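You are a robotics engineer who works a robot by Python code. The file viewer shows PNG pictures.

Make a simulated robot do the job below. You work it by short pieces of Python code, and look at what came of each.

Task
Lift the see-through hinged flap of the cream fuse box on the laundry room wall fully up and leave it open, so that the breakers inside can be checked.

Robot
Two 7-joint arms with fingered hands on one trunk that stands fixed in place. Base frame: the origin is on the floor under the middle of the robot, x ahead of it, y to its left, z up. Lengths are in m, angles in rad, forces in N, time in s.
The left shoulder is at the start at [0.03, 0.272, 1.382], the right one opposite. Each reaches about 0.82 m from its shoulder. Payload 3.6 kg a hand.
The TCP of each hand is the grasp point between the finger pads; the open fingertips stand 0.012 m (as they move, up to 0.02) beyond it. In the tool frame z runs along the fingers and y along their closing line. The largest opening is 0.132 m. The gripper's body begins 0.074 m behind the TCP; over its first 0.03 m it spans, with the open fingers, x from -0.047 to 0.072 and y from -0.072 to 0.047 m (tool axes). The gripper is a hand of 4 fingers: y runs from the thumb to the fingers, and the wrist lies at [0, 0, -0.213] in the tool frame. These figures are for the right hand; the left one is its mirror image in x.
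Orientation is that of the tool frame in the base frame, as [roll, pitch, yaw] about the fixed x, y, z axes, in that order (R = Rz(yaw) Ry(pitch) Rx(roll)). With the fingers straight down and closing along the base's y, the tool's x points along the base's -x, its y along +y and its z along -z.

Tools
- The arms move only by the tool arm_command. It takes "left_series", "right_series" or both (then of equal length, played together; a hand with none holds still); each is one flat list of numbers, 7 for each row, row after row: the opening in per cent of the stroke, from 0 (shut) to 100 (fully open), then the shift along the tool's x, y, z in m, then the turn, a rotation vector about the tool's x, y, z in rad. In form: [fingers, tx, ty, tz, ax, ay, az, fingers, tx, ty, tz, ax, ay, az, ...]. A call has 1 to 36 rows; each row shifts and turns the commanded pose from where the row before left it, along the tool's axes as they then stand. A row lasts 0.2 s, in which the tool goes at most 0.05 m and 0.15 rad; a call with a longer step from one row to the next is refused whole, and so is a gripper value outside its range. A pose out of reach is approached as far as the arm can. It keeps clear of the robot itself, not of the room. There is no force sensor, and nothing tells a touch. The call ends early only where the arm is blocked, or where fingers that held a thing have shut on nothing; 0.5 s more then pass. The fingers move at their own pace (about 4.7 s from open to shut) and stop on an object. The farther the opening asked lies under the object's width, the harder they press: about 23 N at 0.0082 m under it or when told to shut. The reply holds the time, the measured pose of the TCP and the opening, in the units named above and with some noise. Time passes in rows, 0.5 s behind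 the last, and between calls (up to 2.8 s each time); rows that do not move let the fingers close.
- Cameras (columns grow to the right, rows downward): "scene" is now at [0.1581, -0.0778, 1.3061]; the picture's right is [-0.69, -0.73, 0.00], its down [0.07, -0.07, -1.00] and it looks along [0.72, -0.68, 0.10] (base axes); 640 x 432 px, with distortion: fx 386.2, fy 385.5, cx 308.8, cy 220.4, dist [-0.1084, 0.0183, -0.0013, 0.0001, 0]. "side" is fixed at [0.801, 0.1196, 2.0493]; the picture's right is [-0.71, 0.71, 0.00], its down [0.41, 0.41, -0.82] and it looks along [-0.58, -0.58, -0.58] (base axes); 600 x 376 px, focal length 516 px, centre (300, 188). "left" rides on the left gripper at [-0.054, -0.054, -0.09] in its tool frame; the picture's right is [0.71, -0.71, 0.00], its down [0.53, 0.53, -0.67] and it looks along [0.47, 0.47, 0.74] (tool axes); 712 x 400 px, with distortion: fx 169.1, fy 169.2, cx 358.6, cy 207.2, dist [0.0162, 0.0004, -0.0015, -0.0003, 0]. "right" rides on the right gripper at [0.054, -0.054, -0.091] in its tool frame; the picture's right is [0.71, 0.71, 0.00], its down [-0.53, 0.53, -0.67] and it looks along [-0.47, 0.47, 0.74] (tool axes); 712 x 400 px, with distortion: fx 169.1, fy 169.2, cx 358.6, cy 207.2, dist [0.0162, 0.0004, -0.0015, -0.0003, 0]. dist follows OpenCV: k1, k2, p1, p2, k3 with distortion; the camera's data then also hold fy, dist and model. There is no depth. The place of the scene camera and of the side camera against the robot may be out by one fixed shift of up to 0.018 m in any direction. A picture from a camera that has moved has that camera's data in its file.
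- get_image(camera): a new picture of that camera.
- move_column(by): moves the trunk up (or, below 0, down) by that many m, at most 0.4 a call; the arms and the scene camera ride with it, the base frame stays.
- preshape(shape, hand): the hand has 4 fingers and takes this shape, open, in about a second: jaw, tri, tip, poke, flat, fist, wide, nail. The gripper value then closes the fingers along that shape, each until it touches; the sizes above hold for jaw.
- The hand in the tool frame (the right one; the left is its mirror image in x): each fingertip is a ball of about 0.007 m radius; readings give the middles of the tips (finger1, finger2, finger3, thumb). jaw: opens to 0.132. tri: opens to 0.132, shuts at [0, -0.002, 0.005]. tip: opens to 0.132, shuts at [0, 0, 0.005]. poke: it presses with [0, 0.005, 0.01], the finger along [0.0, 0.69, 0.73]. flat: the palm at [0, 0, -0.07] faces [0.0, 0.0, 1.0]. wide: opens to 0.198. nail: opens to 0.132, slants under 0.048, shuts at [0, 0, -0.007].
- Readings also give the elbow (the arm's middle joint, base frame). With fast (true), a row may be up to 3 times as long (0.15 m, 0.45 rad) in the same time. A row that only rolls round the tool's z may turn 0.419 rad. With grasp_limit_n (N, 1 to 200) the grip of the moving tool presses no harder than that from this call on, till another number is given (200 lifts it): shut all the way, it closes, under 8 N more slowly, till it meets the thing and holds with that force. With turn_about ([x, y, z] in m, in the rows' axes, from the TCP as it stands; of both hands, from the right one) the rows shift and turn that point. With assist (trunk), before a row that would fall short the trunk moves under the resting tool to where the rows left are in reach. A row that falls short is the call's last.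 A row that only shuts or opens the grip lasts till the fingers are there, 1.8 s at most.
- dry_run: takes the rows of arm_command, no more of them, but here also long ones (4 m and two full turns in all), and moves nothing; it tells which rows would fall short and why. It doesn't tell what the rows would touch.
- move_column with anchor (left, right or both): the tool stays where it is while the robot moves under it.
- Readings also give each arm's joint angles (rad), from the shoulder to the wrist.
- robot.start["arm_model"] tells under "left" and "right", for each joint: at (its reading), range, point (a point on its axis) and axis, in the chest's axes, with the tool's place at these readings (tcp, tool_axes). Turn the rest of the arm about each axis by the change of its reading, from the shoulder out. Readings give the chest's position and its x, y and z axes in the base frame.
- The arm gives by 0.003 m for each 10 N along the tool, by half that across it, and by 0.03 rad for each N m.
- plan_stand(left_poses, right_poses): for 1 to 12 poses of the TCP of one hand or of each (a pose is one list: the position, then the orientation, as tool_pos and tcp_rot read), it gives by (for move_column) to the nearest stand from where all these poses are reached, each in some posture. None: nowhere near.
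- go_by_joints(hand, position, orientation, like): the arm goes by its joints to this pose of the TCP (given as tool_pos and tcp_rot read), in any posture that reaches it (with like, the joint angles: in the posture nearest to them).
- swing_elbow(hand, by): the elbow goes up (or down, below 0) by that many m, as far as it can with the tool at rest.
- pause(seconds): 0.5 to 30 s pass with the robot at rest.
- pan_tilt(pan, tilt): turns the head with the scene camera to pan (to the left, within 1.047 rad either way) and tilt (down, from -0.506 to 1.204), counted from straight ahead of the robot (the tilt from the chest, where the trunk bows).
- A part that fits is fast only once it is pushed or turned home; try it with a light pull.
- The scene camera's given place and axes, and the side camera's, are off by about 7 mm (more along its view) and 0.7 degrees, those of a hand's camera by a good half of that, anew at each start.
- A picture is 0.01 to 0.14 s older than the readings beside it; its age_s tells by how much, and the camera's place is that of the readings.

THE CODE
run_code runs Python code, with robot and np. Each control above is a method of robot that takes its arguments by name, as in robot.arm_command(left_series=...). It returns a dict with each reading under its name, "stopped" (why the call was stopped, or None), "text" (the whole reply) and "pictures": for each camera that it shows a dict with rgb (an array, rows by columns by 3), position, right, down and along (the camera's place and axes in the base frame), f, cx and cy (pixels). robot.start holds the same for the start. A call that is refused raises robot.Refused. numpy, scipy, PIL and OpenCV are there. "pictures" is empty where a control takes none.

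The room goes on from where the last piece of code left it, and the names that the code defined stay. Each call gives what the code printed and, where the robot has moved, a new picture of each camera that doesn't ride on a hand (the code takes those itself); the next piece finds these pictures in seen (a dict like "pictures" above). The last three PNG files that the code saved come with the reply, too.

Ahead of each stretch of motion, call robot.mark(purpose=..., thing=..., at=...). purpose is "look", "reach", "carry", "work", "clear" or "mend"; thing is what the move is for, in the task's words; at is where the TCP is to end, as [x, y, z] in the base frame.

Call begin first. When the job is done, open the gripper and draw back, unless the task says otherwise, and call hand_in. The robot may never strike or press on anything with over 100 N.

Request:
begin()

```text
The code runs in /workdir/runs/start0.
clock: 0.0
left_tool_pos: [0.289, -0.0358, 1.5739]
left_tcp_rot: [-3.14, 0.0, -3.14]
left_opening: 0.1317
left_shape: jaw
left_fingertips: [[-0.0737, 0.0003, 0.0056], [-0.0003, 0.0737, 0.0054], [0.0728, 0.0, 0.0044], [-0.0006, -0.0728, 0.0049]]
left_joint angles: [2.618, 0.401, -1.494, 0.857, -0.578, 2.012, -0.354]
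left_elbow: [0.1856, 0.1926, 1.6462]
right_tool_pos: [0.3271, -0.3895, 1.6067]
right_tcp_rot: [-3.14, 0.0, -3.14]
right_opening: 0.132
right_shape: jaw
right_fingertips: [[0.0724, -0.0001, 0.0052], [0.0, 0.0717, 0.0058], [-0.0721, -0.0002, 0.0048], [-0.0002, -0.0726, 0.005]]
right_joint angles: [2.84, 0.37, 2.257, 1.091, -2.724, -2.012, -2.327]
right_elbow: [0.1381, -0.2276, 1.6759]
trunk travel left (down, up): [-0.622, 0.054]
chest position: [0.0017, 0.0001, 1.3439]
chest axes: [[1.0, 0.0004, -0.0014], [-0.0004, 1.0, 0.0], [0.0014, 0.0, 1.0]]
head pan, tilt: [-0.757, -0.098]
at 0 s; pictures: scene, side
```

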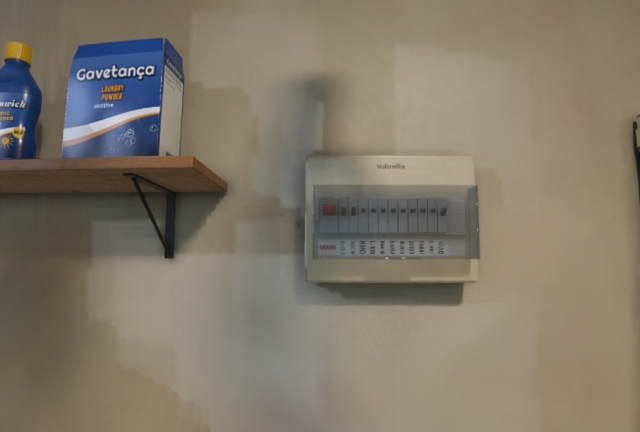

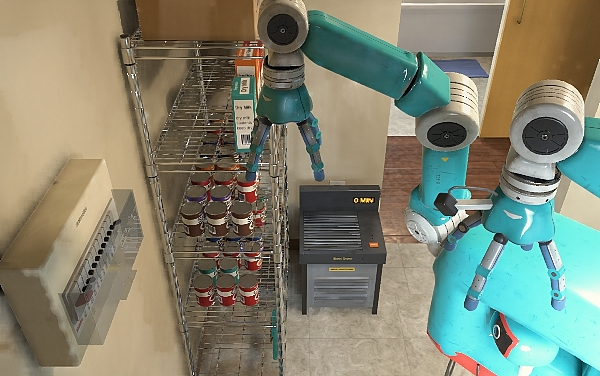

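```python
from PIL import Image
import cv2
S=robot.start
print(S.keys())
for k,p in S['pictures'].items():
    print(k,{a:(b if a!='rgb' else b.shape) for a,b in p.items()})
print(S['arm_model'])
def crop(p,box,s,name):
    im=Image.fromarray(p['rgb'] if isinstance(p,dict) else p).crop(box)
    im=im.resize((im.width*s,im.height*s),Image.BICUBIC); im.save(name)
crop(S['pictures']['scene'],(290,140,500,310),5,'a.png')
crop(S['pictures']['side'],(0,140,170,376),5,'b.png')
r=robot.get_image(camera='right'); print(r['text']); 
Image.fromarray(r['pictures']['right']['rgb']).save('c.png')
```

```text
dict_keys(['stopped', 'text', 'clock', 'left_tool_pos', 'left_tcp_rot', 'left_opening', 'left_shape', 'left_fingertips', 'left_joint angles', 'left_elbow', 'right_tool_pos', 'right_tcp_rot', 'right_opening', 'right_shape', 'right_fingertips', 'right_joint angles', 'right_elbow', 'trunk travel left (down, up)', 'chest position', 'chest axes', 'head pan, tilt', 'pictures', 'arm_model'])
scene {'position': array([ 0.1581, -0.0778,  1.3061]), 'right': array([-6.870e-01, -7.266e-01,  4.000e-04]), 'down': array([ 0.0708, -0.0674, -0.9952]), 'along': array([ 0.7232, -0.6837,  0.0978]), 'f': 386.2, 'cx': 308.8, 'cy': 220.4, 'fy': 385.5, 'dist': array([-1.084e-01,  1.830e-02, -1.300e-03,  1.000e-04,  0.000e+00]), 'model': 'radial', 'age_s': 0.045, 'rgb': (432, 640, 3)}
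right {'position': array([ 0.2742, -0.4439,  1.6977]), 'right': array([-7.083e-01,  7.059e-01,  5.000e-04]), 'down': array([0.5259, 0.5273, 0.6674]), 'along': array([ 0.4708,  0.473 , -0.7447]), 'f': 169.1, 'cx': 358.6, 'cy': 207.2, 'fy': 169.2, 'dist': array([ 0.0162,  0.0004, -0.0015, -0.0003,  0.    ]), 'model': 'radial', 'age_s': 0.029, 'rgb': (400, 712, 3)}
left {'position': array([ 0.3421, -0.0889,  1.6652]), 'right': array([-0.7063, -0.7079,  0.0015]), 'down': array([-0.5261,  0.5263,  0.6681]), 'along': array([-0.4736,  0.4711, -0.7441]), 'f': 169.1, 'cx': 358.6, 'cy': 207.2, 'fy': 169.2, 'dist': array([ 0.0162,  0.0004, -0.0015, -0.0003,  0.    ]), 'model': 'radial', 'age_s': 0.043, 'rgb': (400, 712, 3)}
side {'position': array([0.801 , 0.1196, 2.0493]), 'right': array([-0.708 ,  0.7062,  0.    ]), 'down': array([ 0.4063,  0.4073, -0.8179]), 'along': array([-0.5776, -0.5791, -0.5753]), 'f': 516.5, 'cx': 300.0, 'cy': 188.0, 'age_s': 0.044, 'rgb': (376, 600, 3)}
{'left': {'at': [2.61712, 0.4023, -1.49383, 0.85783, -0.57753, 2.01167, -0.3543], 'range': [[-1.15192, 2.96706], [-0.40143, 2.56563], [-2.56563, 2.56563], [0.03491, 2.51327], [-2.86234, 2.86234], [-2.00713, 2.00713], [-3.00197, 3.00197]], 'point': [[0.0192, 0.2146, 0.0015], [0.0292, 0.2716, 0.0373], [0.0758, 0.2569, 0.1172], [0.184, 0.1939, 0.2985], [0.2242, 0.1311, 0.36], [0.2856, -0.0349, 0.4438], [0.2857, -0.035, 0.3888]], 'axis': [[0.0002, -0.9553, -0.2955], [-0.8659, -0.148, 0.4778], [-0.4976, 0.1569, -0.8531], [0.8673, 0.0724, -0.4926], [-0.3137, 0.8477, -0.4279], [0.9376, 0.3476, 0.0011], [-0.0015, 0.0008, 1.0]], 'slides': [False, False, False, False, False, False, False], 'tcp': [0.286, -0.0351, 0.2309], 'tool_axes': [[-1.0, -0.0008, -0.0015], [-0.0008, 1.0, -0.0008], [0.0015, -0.0008, -1.0]]}, 'right':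 {'at': [2.84, 0.36949, 2.25584, 1.0917, -2.72428, -2.01184, -2.32652], 'range': [[-1.15192, 2.96706], [-0.40143, 2.56563], [-2.56563, 2.56563], [0.03491, 2.51327], [-2.86234, 2.86234], [-2.00713, 2.00713], [-3.00197, 3.00197]], 'point': [[0.0192, -0.2145, 0.0015], [0.0251, -0.271, 0.0391], [0.0528, -0.2508, 0.1262], [0.1346, -0.2274, 0.3294], [0.195, -0.2679, 0.3931], [0.3239, -0.389, 0.4771], [0.324, -0.3891, 0.4221]], 'axis': [[-0.0002, -0.9553, 0.2956], [0.955, -0.0878, -0.2832], [0.2958, 0.2153, 0.9307], [0.7527, 0.5474, -0.3658], [0.6584, -0.6184, 0.4291], [-0.6845, -0.729, -0.0004], [0.0021, -0.0015, -1.0]], 'slides': [False, False, False, False, False, False, False], 'tcp': [0.3244, -0.3893, 0.2642], 'tool_axes': [[-1.0, -0.0018, -0.0021], [-0.0018, 1.0, -0.0015], [0.0021, -0.0015, -1.0]]}}
taken
at 0 s; pictures: a.png, b.png, c.png
```

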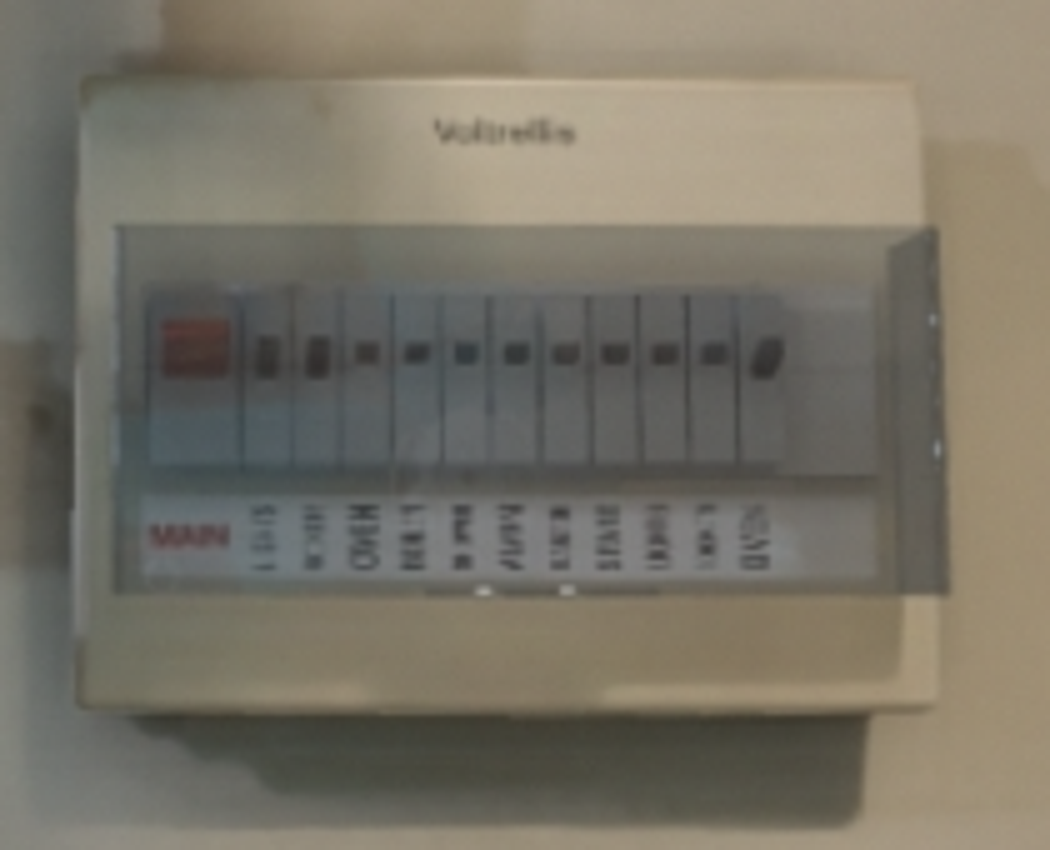

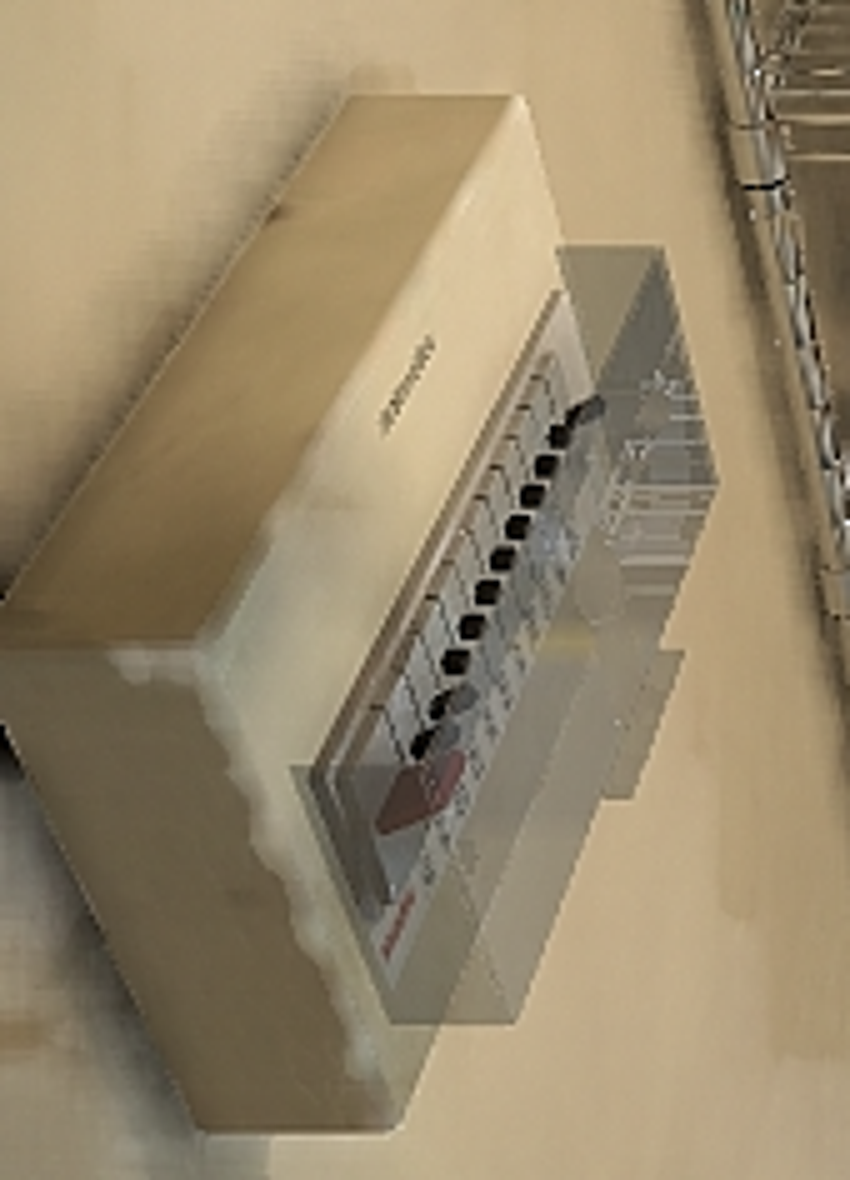

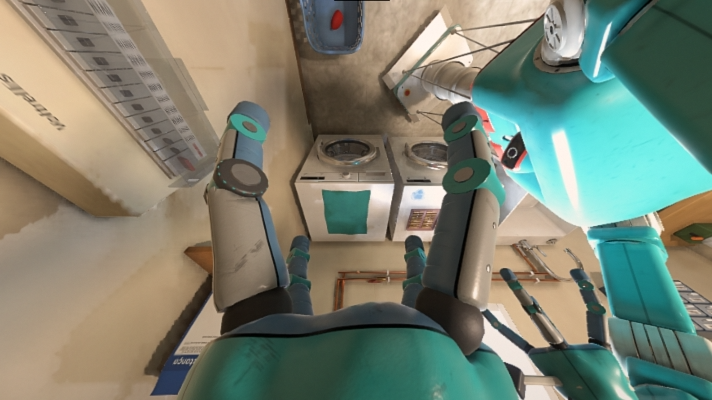

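```python
def ray(p,u,v):
    K=np.array([[p['f'],0,p['cx']],[0,p.get('fy',p['f']),p['cy']],[0,0,1]])
    d=np.array(p.get('dist',np.zeros(5)),float)
    x,y=cv2.undistortPointsIter(np.array([[[u,v]]],float),K,d,None,None,(3,100,1e-9))[0,0]
    r=x*p['right']+y*p['down']+p['along']
    return np.array(p['position']),r/np.linalg.norm(r)
def proj(p,X):
    X=np.atleast_2d(X)-p['position']
    c=np.stack([X@p['right'],X@p['down'],X@p['along']],1)
    K=np.array([[p['f'],0,p['cx']],[0,p.get('fy',p['f']),p['cy']],[0,0,1]])
    d=np.array(p.get('dist',np.zeros(5)),float)
    return cv2.projectPoints(c,np.zeros(3),np.zeros(3),K,d)[0][:,0]
def tri(rays):
    A=np.zeros((3,3));b=np.zeros(3)
    for o,d in rays:
        M=np.eye(3)-np.outer(d,d);A+=M;b+=M@o
    X=np.linalg.solve(A,b)
    return X,[round(float(np.linalg.norm(np.cross(X-o,d))),4) for o,d in rays]
np.set_printoptions(precision=4,suppress=True)
P=S['pictures']
sc=lambda u,v:(290+(u+.5)/5-.5,140+(v+.5)/5-.5)
sd=lambda u,v:((u+.5)/5-.5,140+(v+.5)/5-.5)
pts={'fTR':((938,227),(664,246)),'fBR':((950,594),(719,485)),'fTL':((122,226),(420,766)),'fBL':((118,594),(516,1023)),
'bTR':((890,247),(557,247)),'tabR':((660,592),(685,651)),'tabL':((425,592),(633,799)),
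'boxTR':((915,80),(522,96)),'boxTL':((80,76),(200,650)),'boxBL':((77,708),(397,1131))}
W={}
for k,(a,b) in pts.items():
    W[k],e=tri([ray(P['scene'],*sc(*a)),ray(P['side'],*sd(*b))]);print(k,W[k],e,proj(P['right'],W[k]))
crop(P['right'],(0,0,260,240),4,'c.png')
Image.fromarray(P['left']['rgb']).save('d.png')
```

```text
fTR [ 0.4305 -0.7428  1.4333] [0.0004, 0.0004] [[-152.0252 -194.8696]]
fBR [ 0.4309 -0.7416  1.3047] [0.0005, 0.0005] [[ 97.9249 -67.1097]]
fTL [ 0.6352 -0.5402  1.4332] [0.0011, 0.0011] [[185.1235 186.8652]]
fBL [ 0.6338 -0.5372  1.3054] [0.0006, 0.0006] [[226.9667 156.992 ]]
bTR [ 0.462  -0.7732  1.4337] [0.0, 0.0] [[-241.8293 -207.9249]]
tabR [ 0.4962 -0.6583  1.3061] [0.0003, 0.0003] [[175.1782  53.6755]]
tabL [ 0.5519 -0.6013  1.3062] [0.0002, 0.0002] [[205.754  108.5219]]
boxTR [ 0.455  -0.7865  1.4987] [0.0005, 0.0005] [[-1514.0366  -906.7196]]
boxTL [ 0.6784 -0.5606  1.4997] [0.0007, 0.0007] [[131.3283 218.3954]]
boxBL [ 0.6775 -0.5594  1.2643] [0.0, 0.0] [[221.1063 155.3275]]
at 0 s; pictures: c.png, d.png
```

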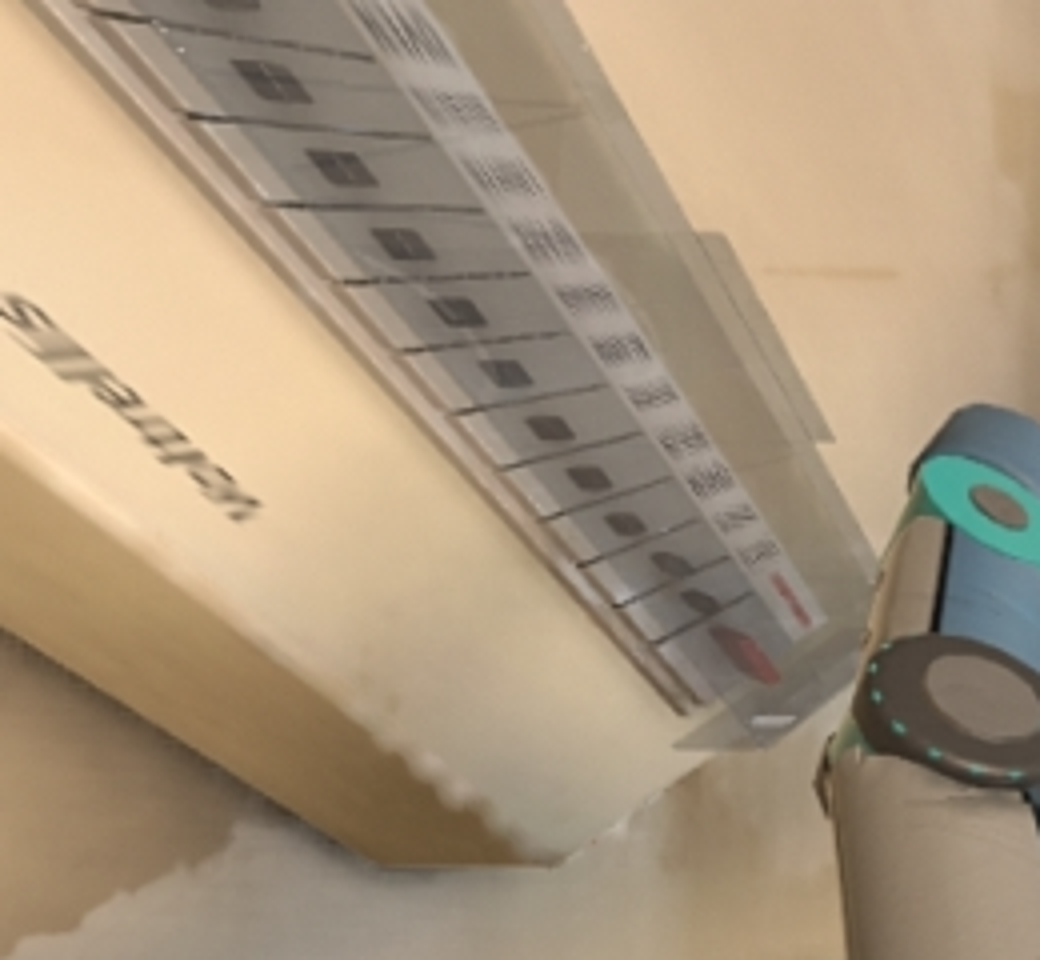

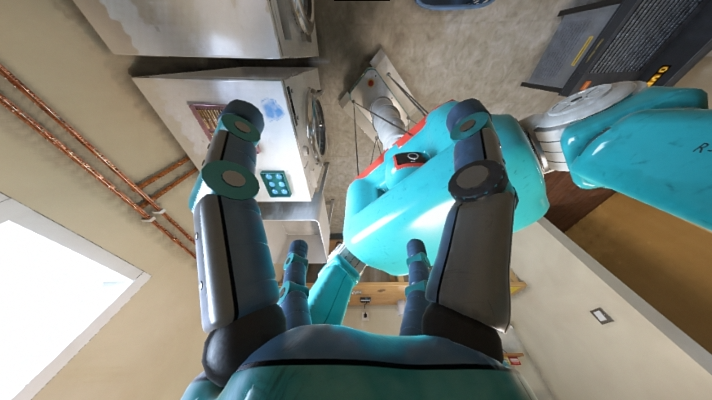

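```python
from scipy.spatial.transform import Rotation as Rot, Slerp
from scipy.optimize import least_squares
U=np.array([1,1,0])/2**.5; N=np.array([-1,1,0])/2**.5; Z=np.array([0,0,1.])
L=lambda X:np.array([X@U,X@N,X[2]])
B=lambda u,n,z:u*U+n*N+z*Z
for k in W: print(k,L(W[k]))
def Rtool(el,yaw=0):
    z=-N*np.cos(el)+Z*np.sin(el); y=N*np.sin(el)+Z*np.cos(el)
    return Rot.from_rotvec([0,0,yaw]).as_matrix()@np.stack([np.cross(y,z),y,z],1)
def pose(r): return np.array(r['right_tool_pos']),Rot.from_euler('xyz',r['right_tcp_rot']).as_matrix()
def rows(p0,R0,path,g):
    out=[]
    for p,R in path:
        out+= [g,*(R0.T@(p-p0)),*Rot.from_matrix(R0.T@R).as_rotvec()]
        p0,R0=p,R
    return [float(x) for x in out]
M=S['arm_model']['right']
C0=np.array(S['chest position']);CA=np.array(S['chest axes']).T
def fk(q):
    R=np.eye(3);t=np.zeros(3);js=[]
    for i in range(7):
        a=np.array(M['axis'][i]);p=np.array(M['point'][i]);js.append(C0+CA@(R@p+t))
        Ri=Rot.from_rotvec(a/np.linalg.norm(a)*(q[i]-M['at'][i])).as_matrix()
        t=t+R@(p-Ri@p);R=R@Ri
    return C0+CA@(R@np.array(M['tcp'])+t),CA@R@np.array(M['tool_axes']).T,js
p0,R0=pose(S)
for el in (0,0.2,0.35):
    R1=Rtool(el);p1=B(-0.075,-0.78,1.265)
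    sl=Slerp([0,1],Rot.from_matrix([R0,R1]))
    path=[(p0+(p1-p0)*s,sl(s).as_matrix()) for s in np.linspace(0,1,25)[1:]]
    print(el,np.linalg.norm(Rot.from_matrix(R0.T@R1).as_rotvec()))
    print(robot.dry_run(right_series=rows(p0,R0,path,100))['text'])
lo,hi=np.array(M['range']).T
rng=np.random.default_rng(0)
def ik(p,R,q0,w=1e-3):
    def f(q):
        a,b,_=fk(q);return np.r_[a-p,0.3*Rot.from_matrix(b.T@R).as_rotvec(),w*(q-q0)]
    s=least_squares(f,np.clip(q0,lo+1e-4,hi-1e-4),bounds=(lo,hi));return s.x,np.linalg.norm(s.fun[:6])
for i in range(25):
    q,e=ik(p1,Rtool(0.2),rng.uniform(lo,hi))
    if e<1e-3: print(q,fk(q)[2][3])
```

```text
fTR [-0.2209 -0.8296  1.4333]
fBR [-0.2197 -0.8291  1.3047]
fTL [ 0.0672 -0.8311  1.4332]
fBL [ 0.0683 -0.828   1.3054]
bTR [-0.2201 -0.8734  1.4337]
tabR [-0.1146 -0.8164  1.3061]
tabL [-0.0349 -0.8154  1.3062]
boxTR [-0.2344 -0.8779  1.4987]
boxTL [ 0.0833 -0.8761  1.4997]
boxBL [ 0.0835 -0.8746  1.2643]
0 2.595092019843561
every row is in reach
right fingertips at the last pose, as now bent (base frame): [[0.552, -0.557, 1.267], [0.501, -0.608, 1.339], [0.45, -0.659, 1.267], [0.501, -0.608, 1.194]]
0.2 2.653707903020144
every row is in reach
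right fingertips at the last pose, as now bent (base frame): [[0.552, -0.557, 1.268], [0.491, -0.598, 1.338], [0.45, -0.659, 1.268], [0.511, -0.619, 1.196]]
0.35 2.700668202023739
every row is in reach
right fingertips at the last pose, as now bent (base frame): [[0.552, -0.557, 1.268], [0.483, -0.59, 1.336], [0.45, -0.659, 1.269], [0.519, -0.625, 1.2]]
[ 1.7104  0.0255  2.4272  1.9428  0.7228 -1.108  -2.2879] [ 0.3464 -0.2063  1.3672]
[ 0.7173 -0.2145  1.1528  1.9559 -2.8623  0.4517  2.2388] [ 0.2301 -0.2176  1.1139]
[ 1.7741  0.1098  2.5245  1.939  -2.4469  1.1821  0.7577] [ 0.3487 -0.2231  1.3931]
[ 1.2782 -0.2507  1.8531  1.9585  0.7222 -0.7428 -1.7829] [ 0.3063 -0.1712  1.2329]
[ 0.359   1.4271 -0.6646  1.9413 -0.4816 -1.4186  1.8633] [ 0.1025 -0.583   1.3009]
[ 1.0117  1.5761 -1.522   1.961  -0.3439 -1.5507  2.1627] [ 0.1395 -0.5749  1.3812]
[ 0.7174 -0.2146  1.153   1.9559 -2.8623  0.4517  2.2386] [ 0.2301 -0.2176  1.114 ]
[ 0.8036  1.5625 -1.2622  1.9584  2.7648  1.522  -1.0541] [ 0.1291 -0.5795  1.3623]
[ 1.5359 -0.133   2.1845  1.9508  0.7545 -0.938  -2.0695] [ 0.3334 -0.1803  1.3056]
[ 0.5833 -0.1442  0.9787  1.9516  0.0372 -0.4268 -0.5406] [ 0.2064 -0.2437  1.091 ]
[ 1.7995  1.387  -2.5656  1.9379 -0.1245 -1.6467  2.5591] [ 0.2014 -0.5282  1.46  ]
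[ 0.212   1.2906 -0.4129  1.9326  2.589   1.3337 -1.4282] [ 0.0895 -0.576   1.2575]
[ 1.068  -0.28    1.5912  1.9607  0.6326 -0.6131 -1.5271] [ 0.2808 -0.1789  1.1838]
[ 0.2474  0.2499  0.4802  1.9345 -0.6256 -0.6162  0.5821] [ 0.1273 -0.3678  1.0621]
[ 0.169   0.4474  0.3182  1.9296  2.4353  0.7585 -2.2741] [ 0.1033 -0.4229  1.077 ]
[ 1.1881  1.5723 -1.741   1.9602 -0.3159 -1.5721  2.2252] [ 0.1487 -0.57    1.3961]
at 0 s; pictures: scene, side
```

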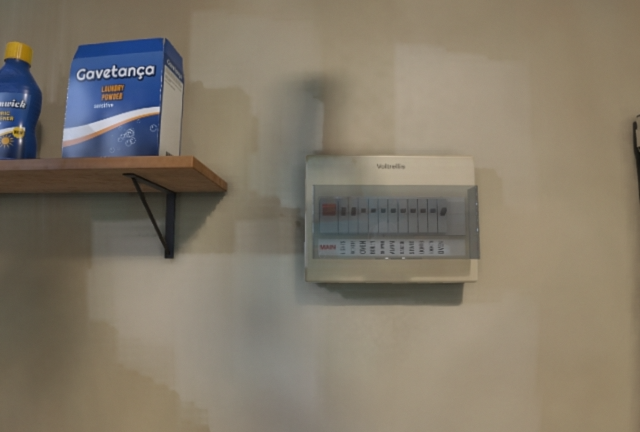

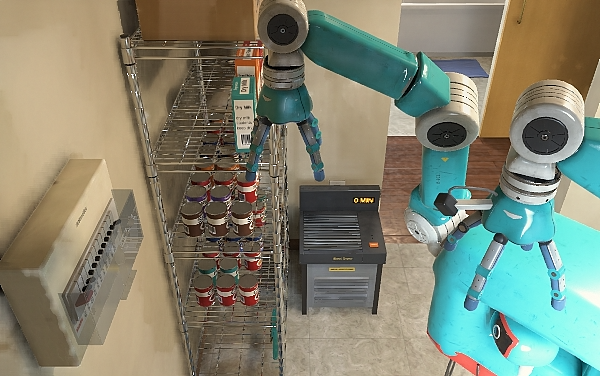

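```python
q0=np.array(S['right_joint angles'])
for el in (0.0,0.25):
    R1=Rtool(el);p1=B(-0.075,-0.80,1.275)
    sl=Slerp([0,1],Rot.from_matrix([R0,R1]))
    path=[(p0+(p1-p0)*s,sl(s).as_matrix()) for s in np.linspace(0,1,21)[1:]]
    path+=[(B(-0.075,-0.845,1.29),R1)]
    for th in np.radians(np.arange(0,171,17)):
        path.append((B(-0.075,-0.83+0.115*np.sin(th)-0.01*np.cos(th),1.433-0.115*np.cos(th)-0.01*np.sin(th)),R1))
    print(el,robot.dry_run(right_series=rows(p0,R0,path,100))['text'])
    q=q0.copy()
    for i,(p,R) in enumerate(path):
        q,e=ik(p,R,q)
        if i%2: print(i,q,round(e,4),fk(q)[2][3])
# side camera check against the known fingertips
im=Image.fromarray(P['side']['rgb']).resize((1800,1128),Image.BICUBIC);a=np.array(im)
for h in('left','right'):
    pp=np.array(S[h+'_tool_pos']);RR=Rot.from_euler('xyz',S[h+'_tcp_rot']).as_matrix()
    for t in S[h+'_fingertips']:
        uv=proj(P['side'],pp+RR@np.array(t))[0];cv2.circle(a,tuple(int(x) for x in (uv+.5)*3),4,(255,0,0),-1)
Image.fromarray(a).save('a.png')
```

```text
0.0 every row is in reach
right fingertips at the last pose, as now bent (base frame): [[0.566, -0.571, 1.546], [0.515, -0.622, 1.618], [0.464, -0.673, 1.546], [0.515, -0.622, 1.473]]
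1 [ 2.8661  0.3586  2.2076  1.3083 -2.586  -1.7783 -2.2325] 0.0 [ 0.1278 -0.2238  1.6758]
3 [ 2.8811  0.3524  2.1722  1.5144 -2.4376 -1.5449 -2.184 ] 0.0 [ 0.1223 -0.2219  1.6773]
5 [ 2.8863  0.3594  2.1601  1.7092 -2.2618 -1.3106 -2.1813] 0.0 [ 0.1203 -0.2241  1.6783]
7 [ 2.8864  0.3923  2.183   1.8862 -2.036  -1.0771 -2.2386] 0.0 [ 0.1205 -0.2339  1.6797]
9 [ 2.8772  0.4623  2.2447  2.0352 -1.7093 -0.8656 -2.4009] 0.0 [ 0.1236 -0.255   1.6805]
11 [ 2.7843  0.5169  2.3058  2.1453 -1.2166 -0.8268 -2.6768] 0.0 [ 0.1516 -0.2742  1.6705]
13 [ 2.6075  0.5332  2.388   2.2008 -0.7401 -0.9585 -2.8355] 0.0 [ 0.202  -0.2859  1.6435]
15 [ 2.4268  0.5516  2.5238  2.185  -0.3337 -1.0836 -2.8732] 0.0 [ 0.2477 -0.2999  1.6068]
17 [ 2.163   0.3949  2.5656  2.0985  0.0375 -1.1476 -2.6292] 0.0 [ 0.3079 -0.2714  1.5339]
19 [ 1.9521  0.2534  2.5656  1.9373  0.4093 -1.0256 -2.4493] 0.0 [ 0.3388 -0.2478  1.4612]
21 [ 2.0012  0.327   2.5002  1.7996  0.3147 -0.8855 -2.4658] 0.0 [ 0.3321 -0.2665  1.4838]
23 [ 2.1284  0.225   2.522   2.0768  0.3128 -0.999  -2.4396] 0.0 [ 0.3158 -0.2242  1.5112]
25 [ 2.3199  0.1537  2.4962  2.2569  0.2387 -0.9818 -2.4357] 0.0 [ 0.2796 -0.1879  1.5553]
27 [ 2.512   0.1385  2.4256  2.2604  0.1058 -0.8291 -2.4582] 0.0 [ 0.2339 -0.1713  1.5984]
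29 [ 2.6021  0.2075  2.3649  2.0841 -0.0132 -0.6347 -2.4771] 0.0 [ 0.2099 -0.1872  1.6243]
31 [ 2.5597  0.3415  2.3472  1.806  -0.0777 -0.4812 -2.4794] 0.0 [ 0.2202 -0.2303  1.6278]
0.25 right hand would fall short: row 26, 27 (row 26: the arm would meet the robot's body; short by 0.033 m and 0.0 rad; another posture of the arm reaches the last pose; with assist the robot looks for a place from which the rows are in reach)
right fingertips at the last pose, as now bent (base frame): [[0.566, -0.571, 1.548], [0.502, -0.609, 1.617], [0.464, -0.673, 1.548], [0.528, -0.635, 1.477]]
1 [ 2.8768  0.3578  2.2032  1.3267 -2.5699 -1.7628 -2.2588] 0.0 [ 0.1243 -0.2233  1.6769]
3 [ 2.903   0.3557  2.1682  1.5511 -2.4045 -1.5153 -2.2453] 0.0 [ 0.1153 -0.2224  1.6796]
5 [ 2.9237  0.3775  2.1646  1.762  -2.2085 -1.2668 -2.2885] 0.0 [ 0.1084 -0.2286  1.6825]
7 [ 2.941   0.4397  2.1991  1.9505 -1.9445 -1.026  -2.4187] 0.0 [ 0.103 -0.247  1.686]
9 [ 2.929   0.5434  2.2612  2.1037 -1.5353 -0.8633 -2.6998] 0.0 [ 0.1065 -0.2786  1.6859]
11 [ 2.7847  0.6095  2.3209  2.2073 -1.0209 -0.9752 -3.002 ] 0.0 [ 0.1485 -0.3027  1.6701]
13 [ 2.4953  0.5691  2.399   2.2438 -0.5869 -1.2747 -3.002 ] 0.0 [ 0.2285 -0.3032  1.6229]
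15 [ 2.2809  0.5738  2.5656  2.1915 -0.1944 -1.4248 -2.9499] 0.0 [ 0.2769 -0.3162  1.573 ]
17 [ 1.975   0.3275  2.5656  2.0611  0.2813 -1.4115 -2.5902] 0.0 [ 0.3355 -0.2679  1.4746]
19 [ 1.7872  0.2057  2.5656  1.8486  0.6907 -1.2254 -2.4821] 0.0 [ 0.3507 -0.2494  1.4056]
21 [ 1.8359  0.2769  2.4923  1.7329  0.6004 -1.1007 -2.5088] 0.0 [ 0.3479 -0.2672  1.4292]
23 [ 1.9506  0.1684  2.5238  2.0198  0.5993 -1.2173 -2.4425] 0.0 [ 0.3378 -0.2235  1.4535]
25 [ 2.1252  0.0937  2.5036  2.2287  0.5273 -1.2279 -2.4094] 0.0 [ 0.3132 -0.1863  1.4969]
27 [ 2.3081  0.0747  2.4193  2.2745  0.3802 -1.1185 -2.4259] 0.0 [ 0.279  -0.1673  1.5448]
29 [ 2.4041  0.1321  2.3272  2.1322  0.2444 -0.9488 -2.4576] 0.0 [ 0.2587 -0.1781  1.5765]
31 [ 2.3703  0.2524  2.2782  1.8682  0.1875 -0.7966 -2.4769] 0.0 [ 0.2668 -0.2168  1.5818]
at 0 s; pictures: scene, side, a.png
```

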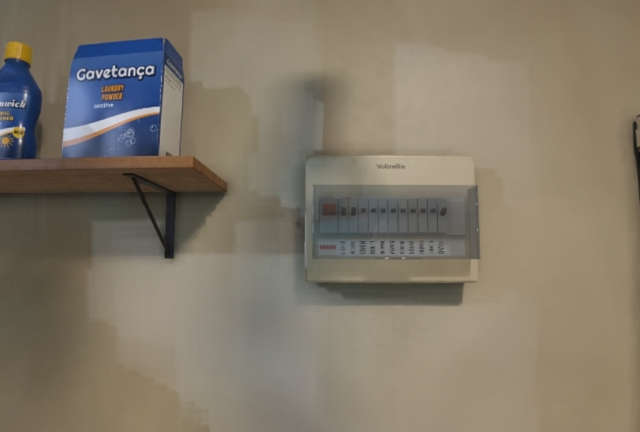

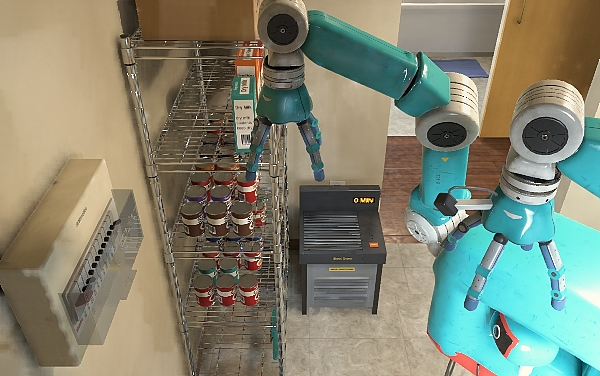

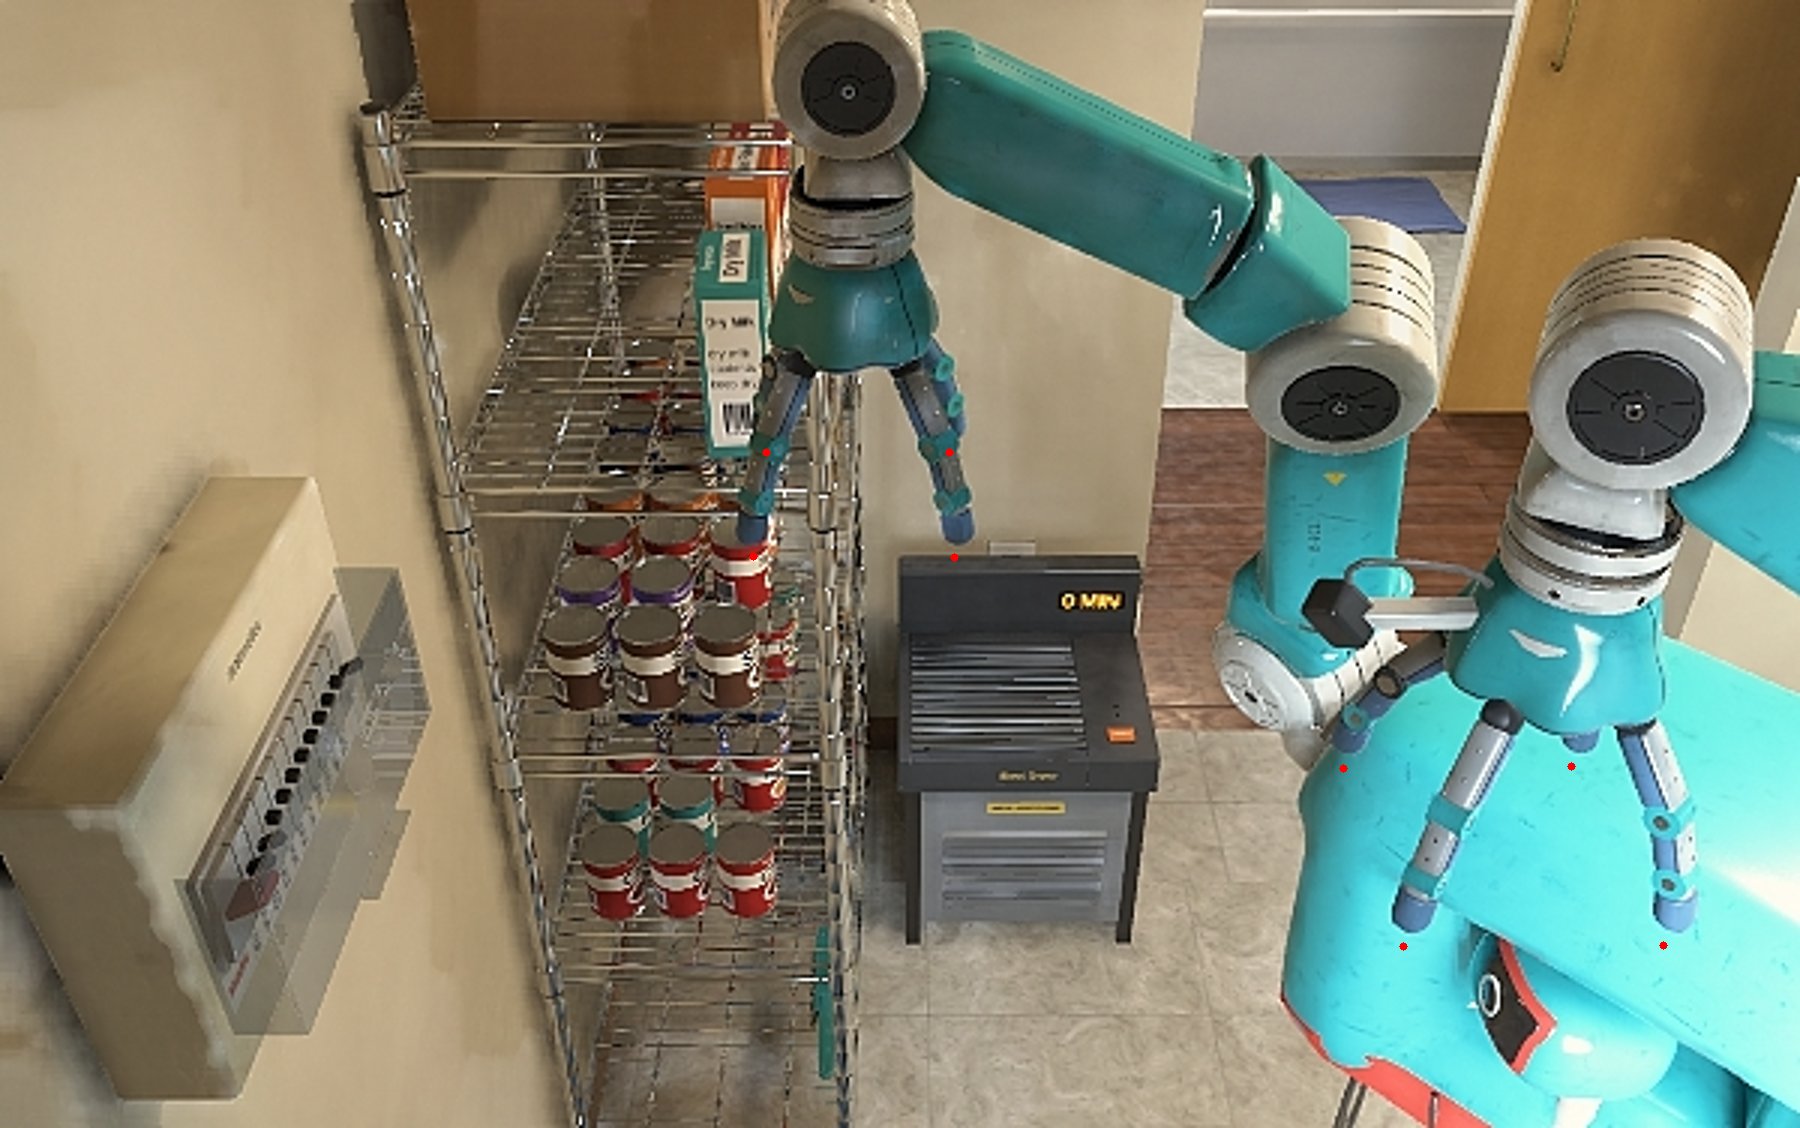

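```python
p1=B(-0.08,-0.76,1.26)
for like in ([0.25,0.25,0.48,1.93,-0.63,-0.62,0.58],[0.58,-0.14,0.98,1.95,0.04,-0.43,-0.54],[0.4,0.0,0.7,1.95,-0.3,-0.43,0]):
    q1,e=ik(p1,Rtool(0.15),np.array(like));print(q1,e)
    for s in np.linspace(0,1,11):
        a,R,js=fk(q0+(q1-q0)*s);print('  ',L(a),L(js[5]),js[3], round(np.linalg.norm(np.cross(a-p0,(p1-p0)/np.linalg.norm(p1-p0))),3))
for el,yaw,u in ((0.1,0,-0.085),(0.15,0,-0.09),(0.1,0.15,-0.085),(0.2,0.2,-0.085),(0.1,-0.15,-0.085)):
    R1=Rtool(el,yaw);p1=B(u,-0.80,1.265)
    sl=Slerp([0,1],Rot.from_matrix([R0,R1]))
    path=[(p0+(p1-p0)*s,sl(s).as_matrix()) for s in np.linspace(0,1,21)[1:]]
    path+=[(B(u,-0.845,1.28),R1)]
    for th in np.radians(np.arange(0,171,17)):
        path.append((B(u,-0.825+0.115*np.sin(th)-0.01*np.cos(th),1.425-0.115*np.cos(th)-0.01*np.sin(th)),R1))
    print(el,yaw,u,robot.dry_run(right_series=rows(p0,R0,path,100))['text'])
```

```text
[ 0.1981  0.2456  0.4566  2.0295 -0.5669 -0.7141  0.5392] 1.4503417860783506e-06
   [-0.0439 -0.5061  1.6076] [-0.0439 -0.5058  1.8205] [ 0.1369 -0.2274  1.6731] 0.0
   [-0.0467 -0.58    1.5268] [-0.0474 -0.5856  1.7396] [ 0.2101 -0.2378  1.6362] 0.014
   [-0.0761 -0.641   1.4504] [-0.0671 -0.6366  1.663 ] [ 0.2714 -0.2524  1.5832] 0.022
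   [-0.1267 -0.6888  1.3897] [-0.0922 -0.6631  1.5982] [ 0.3172 -0.27    1.5173] 0.062
   [-0.1871 -0.7242  1.3536] [-0.1129 -0.6717  1.5462] [ 0.3448 -0.2894  1.4425] 0.118
   [-0.2406 -0.7501  1.3447] [-0.1232 -0.6693  1.5029] [ 0.3527 -0.3092  1.363 ] 0.171
   [-0.2695 -0.7707  1.3555] [-0.1214 -0.6603  1.4614] [ 0.3402 -0.3282  1.2835] 0.205
   [-0.2624 -0.788   1.3691] [-0.1103 -0.6461  1.4149] [ 0.3077 -0.3447  1.2086] 0.207
   [-0.2191 -0.7985  1.3649] [-0.0956 -0.6252  1.3594] [ 0.2567 -0.3575  1.1432] 0.171
   [-0.1518 -0.7931  1.3286] [-0.0837 -0.5941  1.2955] [ 0.1902 -0.3654  1.0914] 0.1
   [-0.08 -0.76  1.26] [-0.0799 -0.5495  1.2281] [ 0.1119 -0.3674  1.057 ] 0.0
[ 0.5732 -0.1983  0.9897  2.0484  0.0104 -0.5169 -0.5393] 1.011749415162321e-06
   [-0.0439 -0.5061  1.6076] [-0.0439 -0.5058  1.8205] [ 0.1369 -0.2274  1.6731] 0.0
   [-0.009  -0.571   1.5348] [-0.022  -0.5678  1.7473] [ 0.2018 -0.2216  1.6392] 0.044
   [ 0.0059 -0.6332  1.4614] [-0.0148 -0.6126  1.6723] [ 0.2582 -0.2195  1.5918] 0.068
   [ 0.0011 -0.6917  1.3943] [-0.0176 -0.6412  1.6003] [ 0.3031 -0.2204  1.5332] 0.073
   [-0.0195 -0.7434  1.3398] [-0.0256 -0.6558  1.5338] [ 0.334  -0.2234  1.4663] 0.064
   [-0.048  -0.7848  1.3019] [-0.0354 -0.6586  1.4729] [ 0.3493 -0.2275  1.3945] 0.054
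   [-0.0745 -0.8126  1.2807] [-0.0449 -0.6518  1.417 ] [ 0.3483 -0.2316  1.3215] 0.055
   [-0.091  -0.8246  1.2719] [-0.0534 -0.6368  1.3649] [ 0.3312 -0.2347  1.2511] 0.06
   [-0.0945 -0.8195  1.2688] [-0.0615 -0.6145  1.3158] [ 0.2992 -0.2356  1.1869] 0.055
   [-0.0884 -0.7973  1.2658] [-0.07   -0.5852  1.2698] [ 0.2545 -0.2336  1.1322] 0.034
   [-0.08 -0.76  1.26] [-0.0799 -0.5495  1.2282] [ 0.2001 -0.2279  1.0896] 0.0
[ 0.3758 -0.0313  0.7285  2.0396 -0.3108 -0.5582 -0.0086] 1.1210005738737587e-06
   [-0.0439 -0.5061  1.6076] [-0.0439 -0.5058  1.8205] [ 0.1369 -0.2274  1.6731] 0.0
   [-0.0269 -0.5764  1.5307] [-0.032  -0.576   1.7435] [ 0.2064 -0.2281  1.6373] 0.028
   [-0.0334 -0.6399  1.455 ] [-0.0355 -0.6242  1.6673] [ 0.2659 -0.2327  1.5865] 0.033
   [-0.0606 -0.6956  1.3895] [-0.0472 -0.6527  1.5976] [ 0.3119 -0.2405  1.5235] 0.025
   [-0.1009 -0.7417  1.3414] [-0.0605 -0.6655  1.5361] [ 0.3418 -0.2502  1.4517] 0.043
   [-0.1419 -0.7775  1.3143] [-0.0709 -0.6664  1.4815] [ 0.3539 -0.2608  1.3748] 0.079
   [-0.1703 -0.8024  1.305 ] [-0.0765 -0.6585  1.4307] [ 0.3475 -0.271   1.2972] 0.109
   [-0.1761 -0.8157  1.3044] [-0.0778 -0.643   1.3808] [ 0.3228 -0.2795  1.2232] 0.12
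   [-0.1576 -0.8151  1.3009] [-0.077  -0.6202  1.3299] [ 0.2813 -0.285   1.1569] 0.103
   [-0.1215 -0.7973  1.2864] [-0.0769 -0.5892  1.2782] [ 0.2256 -0.2865  1.1021] 0.062
   [-0.08 -0.76  1.26] [-0.0799 -0.5495  1.2281] [ 0.159  -0.2831  1.062 ] 0.0
0.1 0 -0.085 every row is in reach
right fingertips at the last pose, as now bent (base frame): [[0.555, -0.575, 1.539], [0.499, -0.621, 1.61], [0.453, -0.677, 1.538], [0.509, -0.631, 1.466]]
0.15 0 -0.09 every row is in reach
right fingertips at the last pose, as now bent (base frame): [[0.552, -0.578, 1.539], [0.493, -0.622, 1.61], [0.45, -0.68, 1.539], [0.509, -0.637, 1.466]]
0.1 0.15 -0.085 every row is in reach
right fingertips at the last pose, as now bent (base frame): [[0.547, -0.568, 1.539], [0.499, -0.621, 1.61], [0.462, -0.683, 1.539], [0.511, -0.63, 1.466]]
0.2 0.2 -0.085 every row is in reach
right fingertips at the last pose, as now bent (base frame): [[0.545, -0.565, 1.539], [0.493, -0.617, 1.61], [0.465, -0.685, 1.539], [0.517, -0.633, 1.468]]
0.1 -0.15 -0.085 right hand would fall short: row 24, 25, 26, 27 (row 24: the arm would meet the robot's body; short by 0.008 m and 0.0 rad; another posture of the arm reaches the last pose; with assist the robot looks for a place from which the rows are in reach)
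right fingertips at the last pose, as now bent (base frame): [[0.562, -0.584, 1.539], [0.5, -0.621, 1.61], [0.446, -0.669, 1.539], [0.508, -0.632, 1.466]]
at 0 s; pictures: scene, side
```

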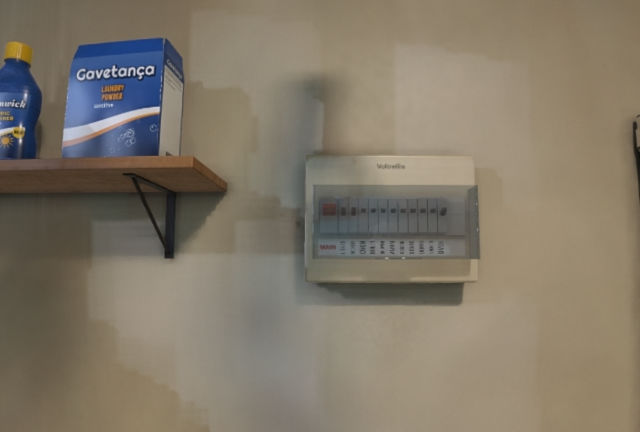

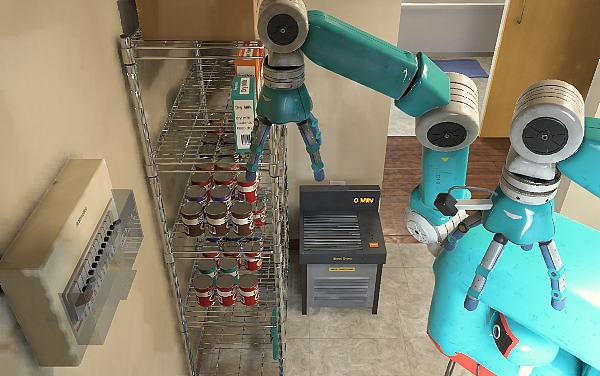

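```python
R1=Rtool(0.15,0.15);p1=B(-0.08,-0.775,1.265)
robot.mark(purpose='reach',thing='see-through hinged flap of the fuse box',at=[float(x) for x in p1])
r=robot.preshape(shape='poke',hand='right');print(r['text'])
g=robot.get_image(camera='right');Image.fromarray(g['pictures']['right']['rgb']).resize((1424,800),Image.BICUBIC).save('c.png')
g=robot.get_image(camera='side');crop(g['pictures']['side'],(220,40,360,200),6,'b.png')
```

```text
clock: 1.6
left_tool_pos: [0.2886, -0.0358, 1.5737]
left_tcp_rot: [-3.14, -0.002, -3.14]
left_opening: 0.1317
left_shape: jaw
left_fingertips: [[-0.0737, 0.0003, 0.0056], [-0.0003, 0.0737, 0.0054], [0.0728, 0.0, 0.0044], [-0.0006, -0.0728, 0.0049]]
left_joint angles: [2.618, 0.403, -1.494, 0.86, -0.576, 2.011, -0.353]
left_elbow: [0.1856, 0.1926, 1.6462]
right_tool_pos: [0.3267, -0.3896, 1.6065]
right_tcp_rot: [-3.14, 0.0, -3.14]
right_opening: 0.0001
right_shape: poke
right_fingertips: [[0.0192, -0.0008, -0.025], [0.0001, 0.0191, -0.0237], [-0.0181, 0.0006, -0.0245], [0.0001, 0.0029, 0.0041]]
right_joint angles: [2.841, 0.368, 2.255, 1.094, -2.724, -2.011, -2.328]
right_elbow: [0.1381, -0.2276, 1.6759]
trunk travel left (down, up): [-0.622, 0.054]
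chest position: [0.0017, 0.0001, 1.3439]
chest axes: [[1.0, 0.0003, -0.0014], [-0.0003, 1.0, 0.0], [0.0014, 0.0, 1.0]]
head pan, tilt: [-0.757, -0.098]
at 2 s; pictures: scene, side, c.png, b.png
```

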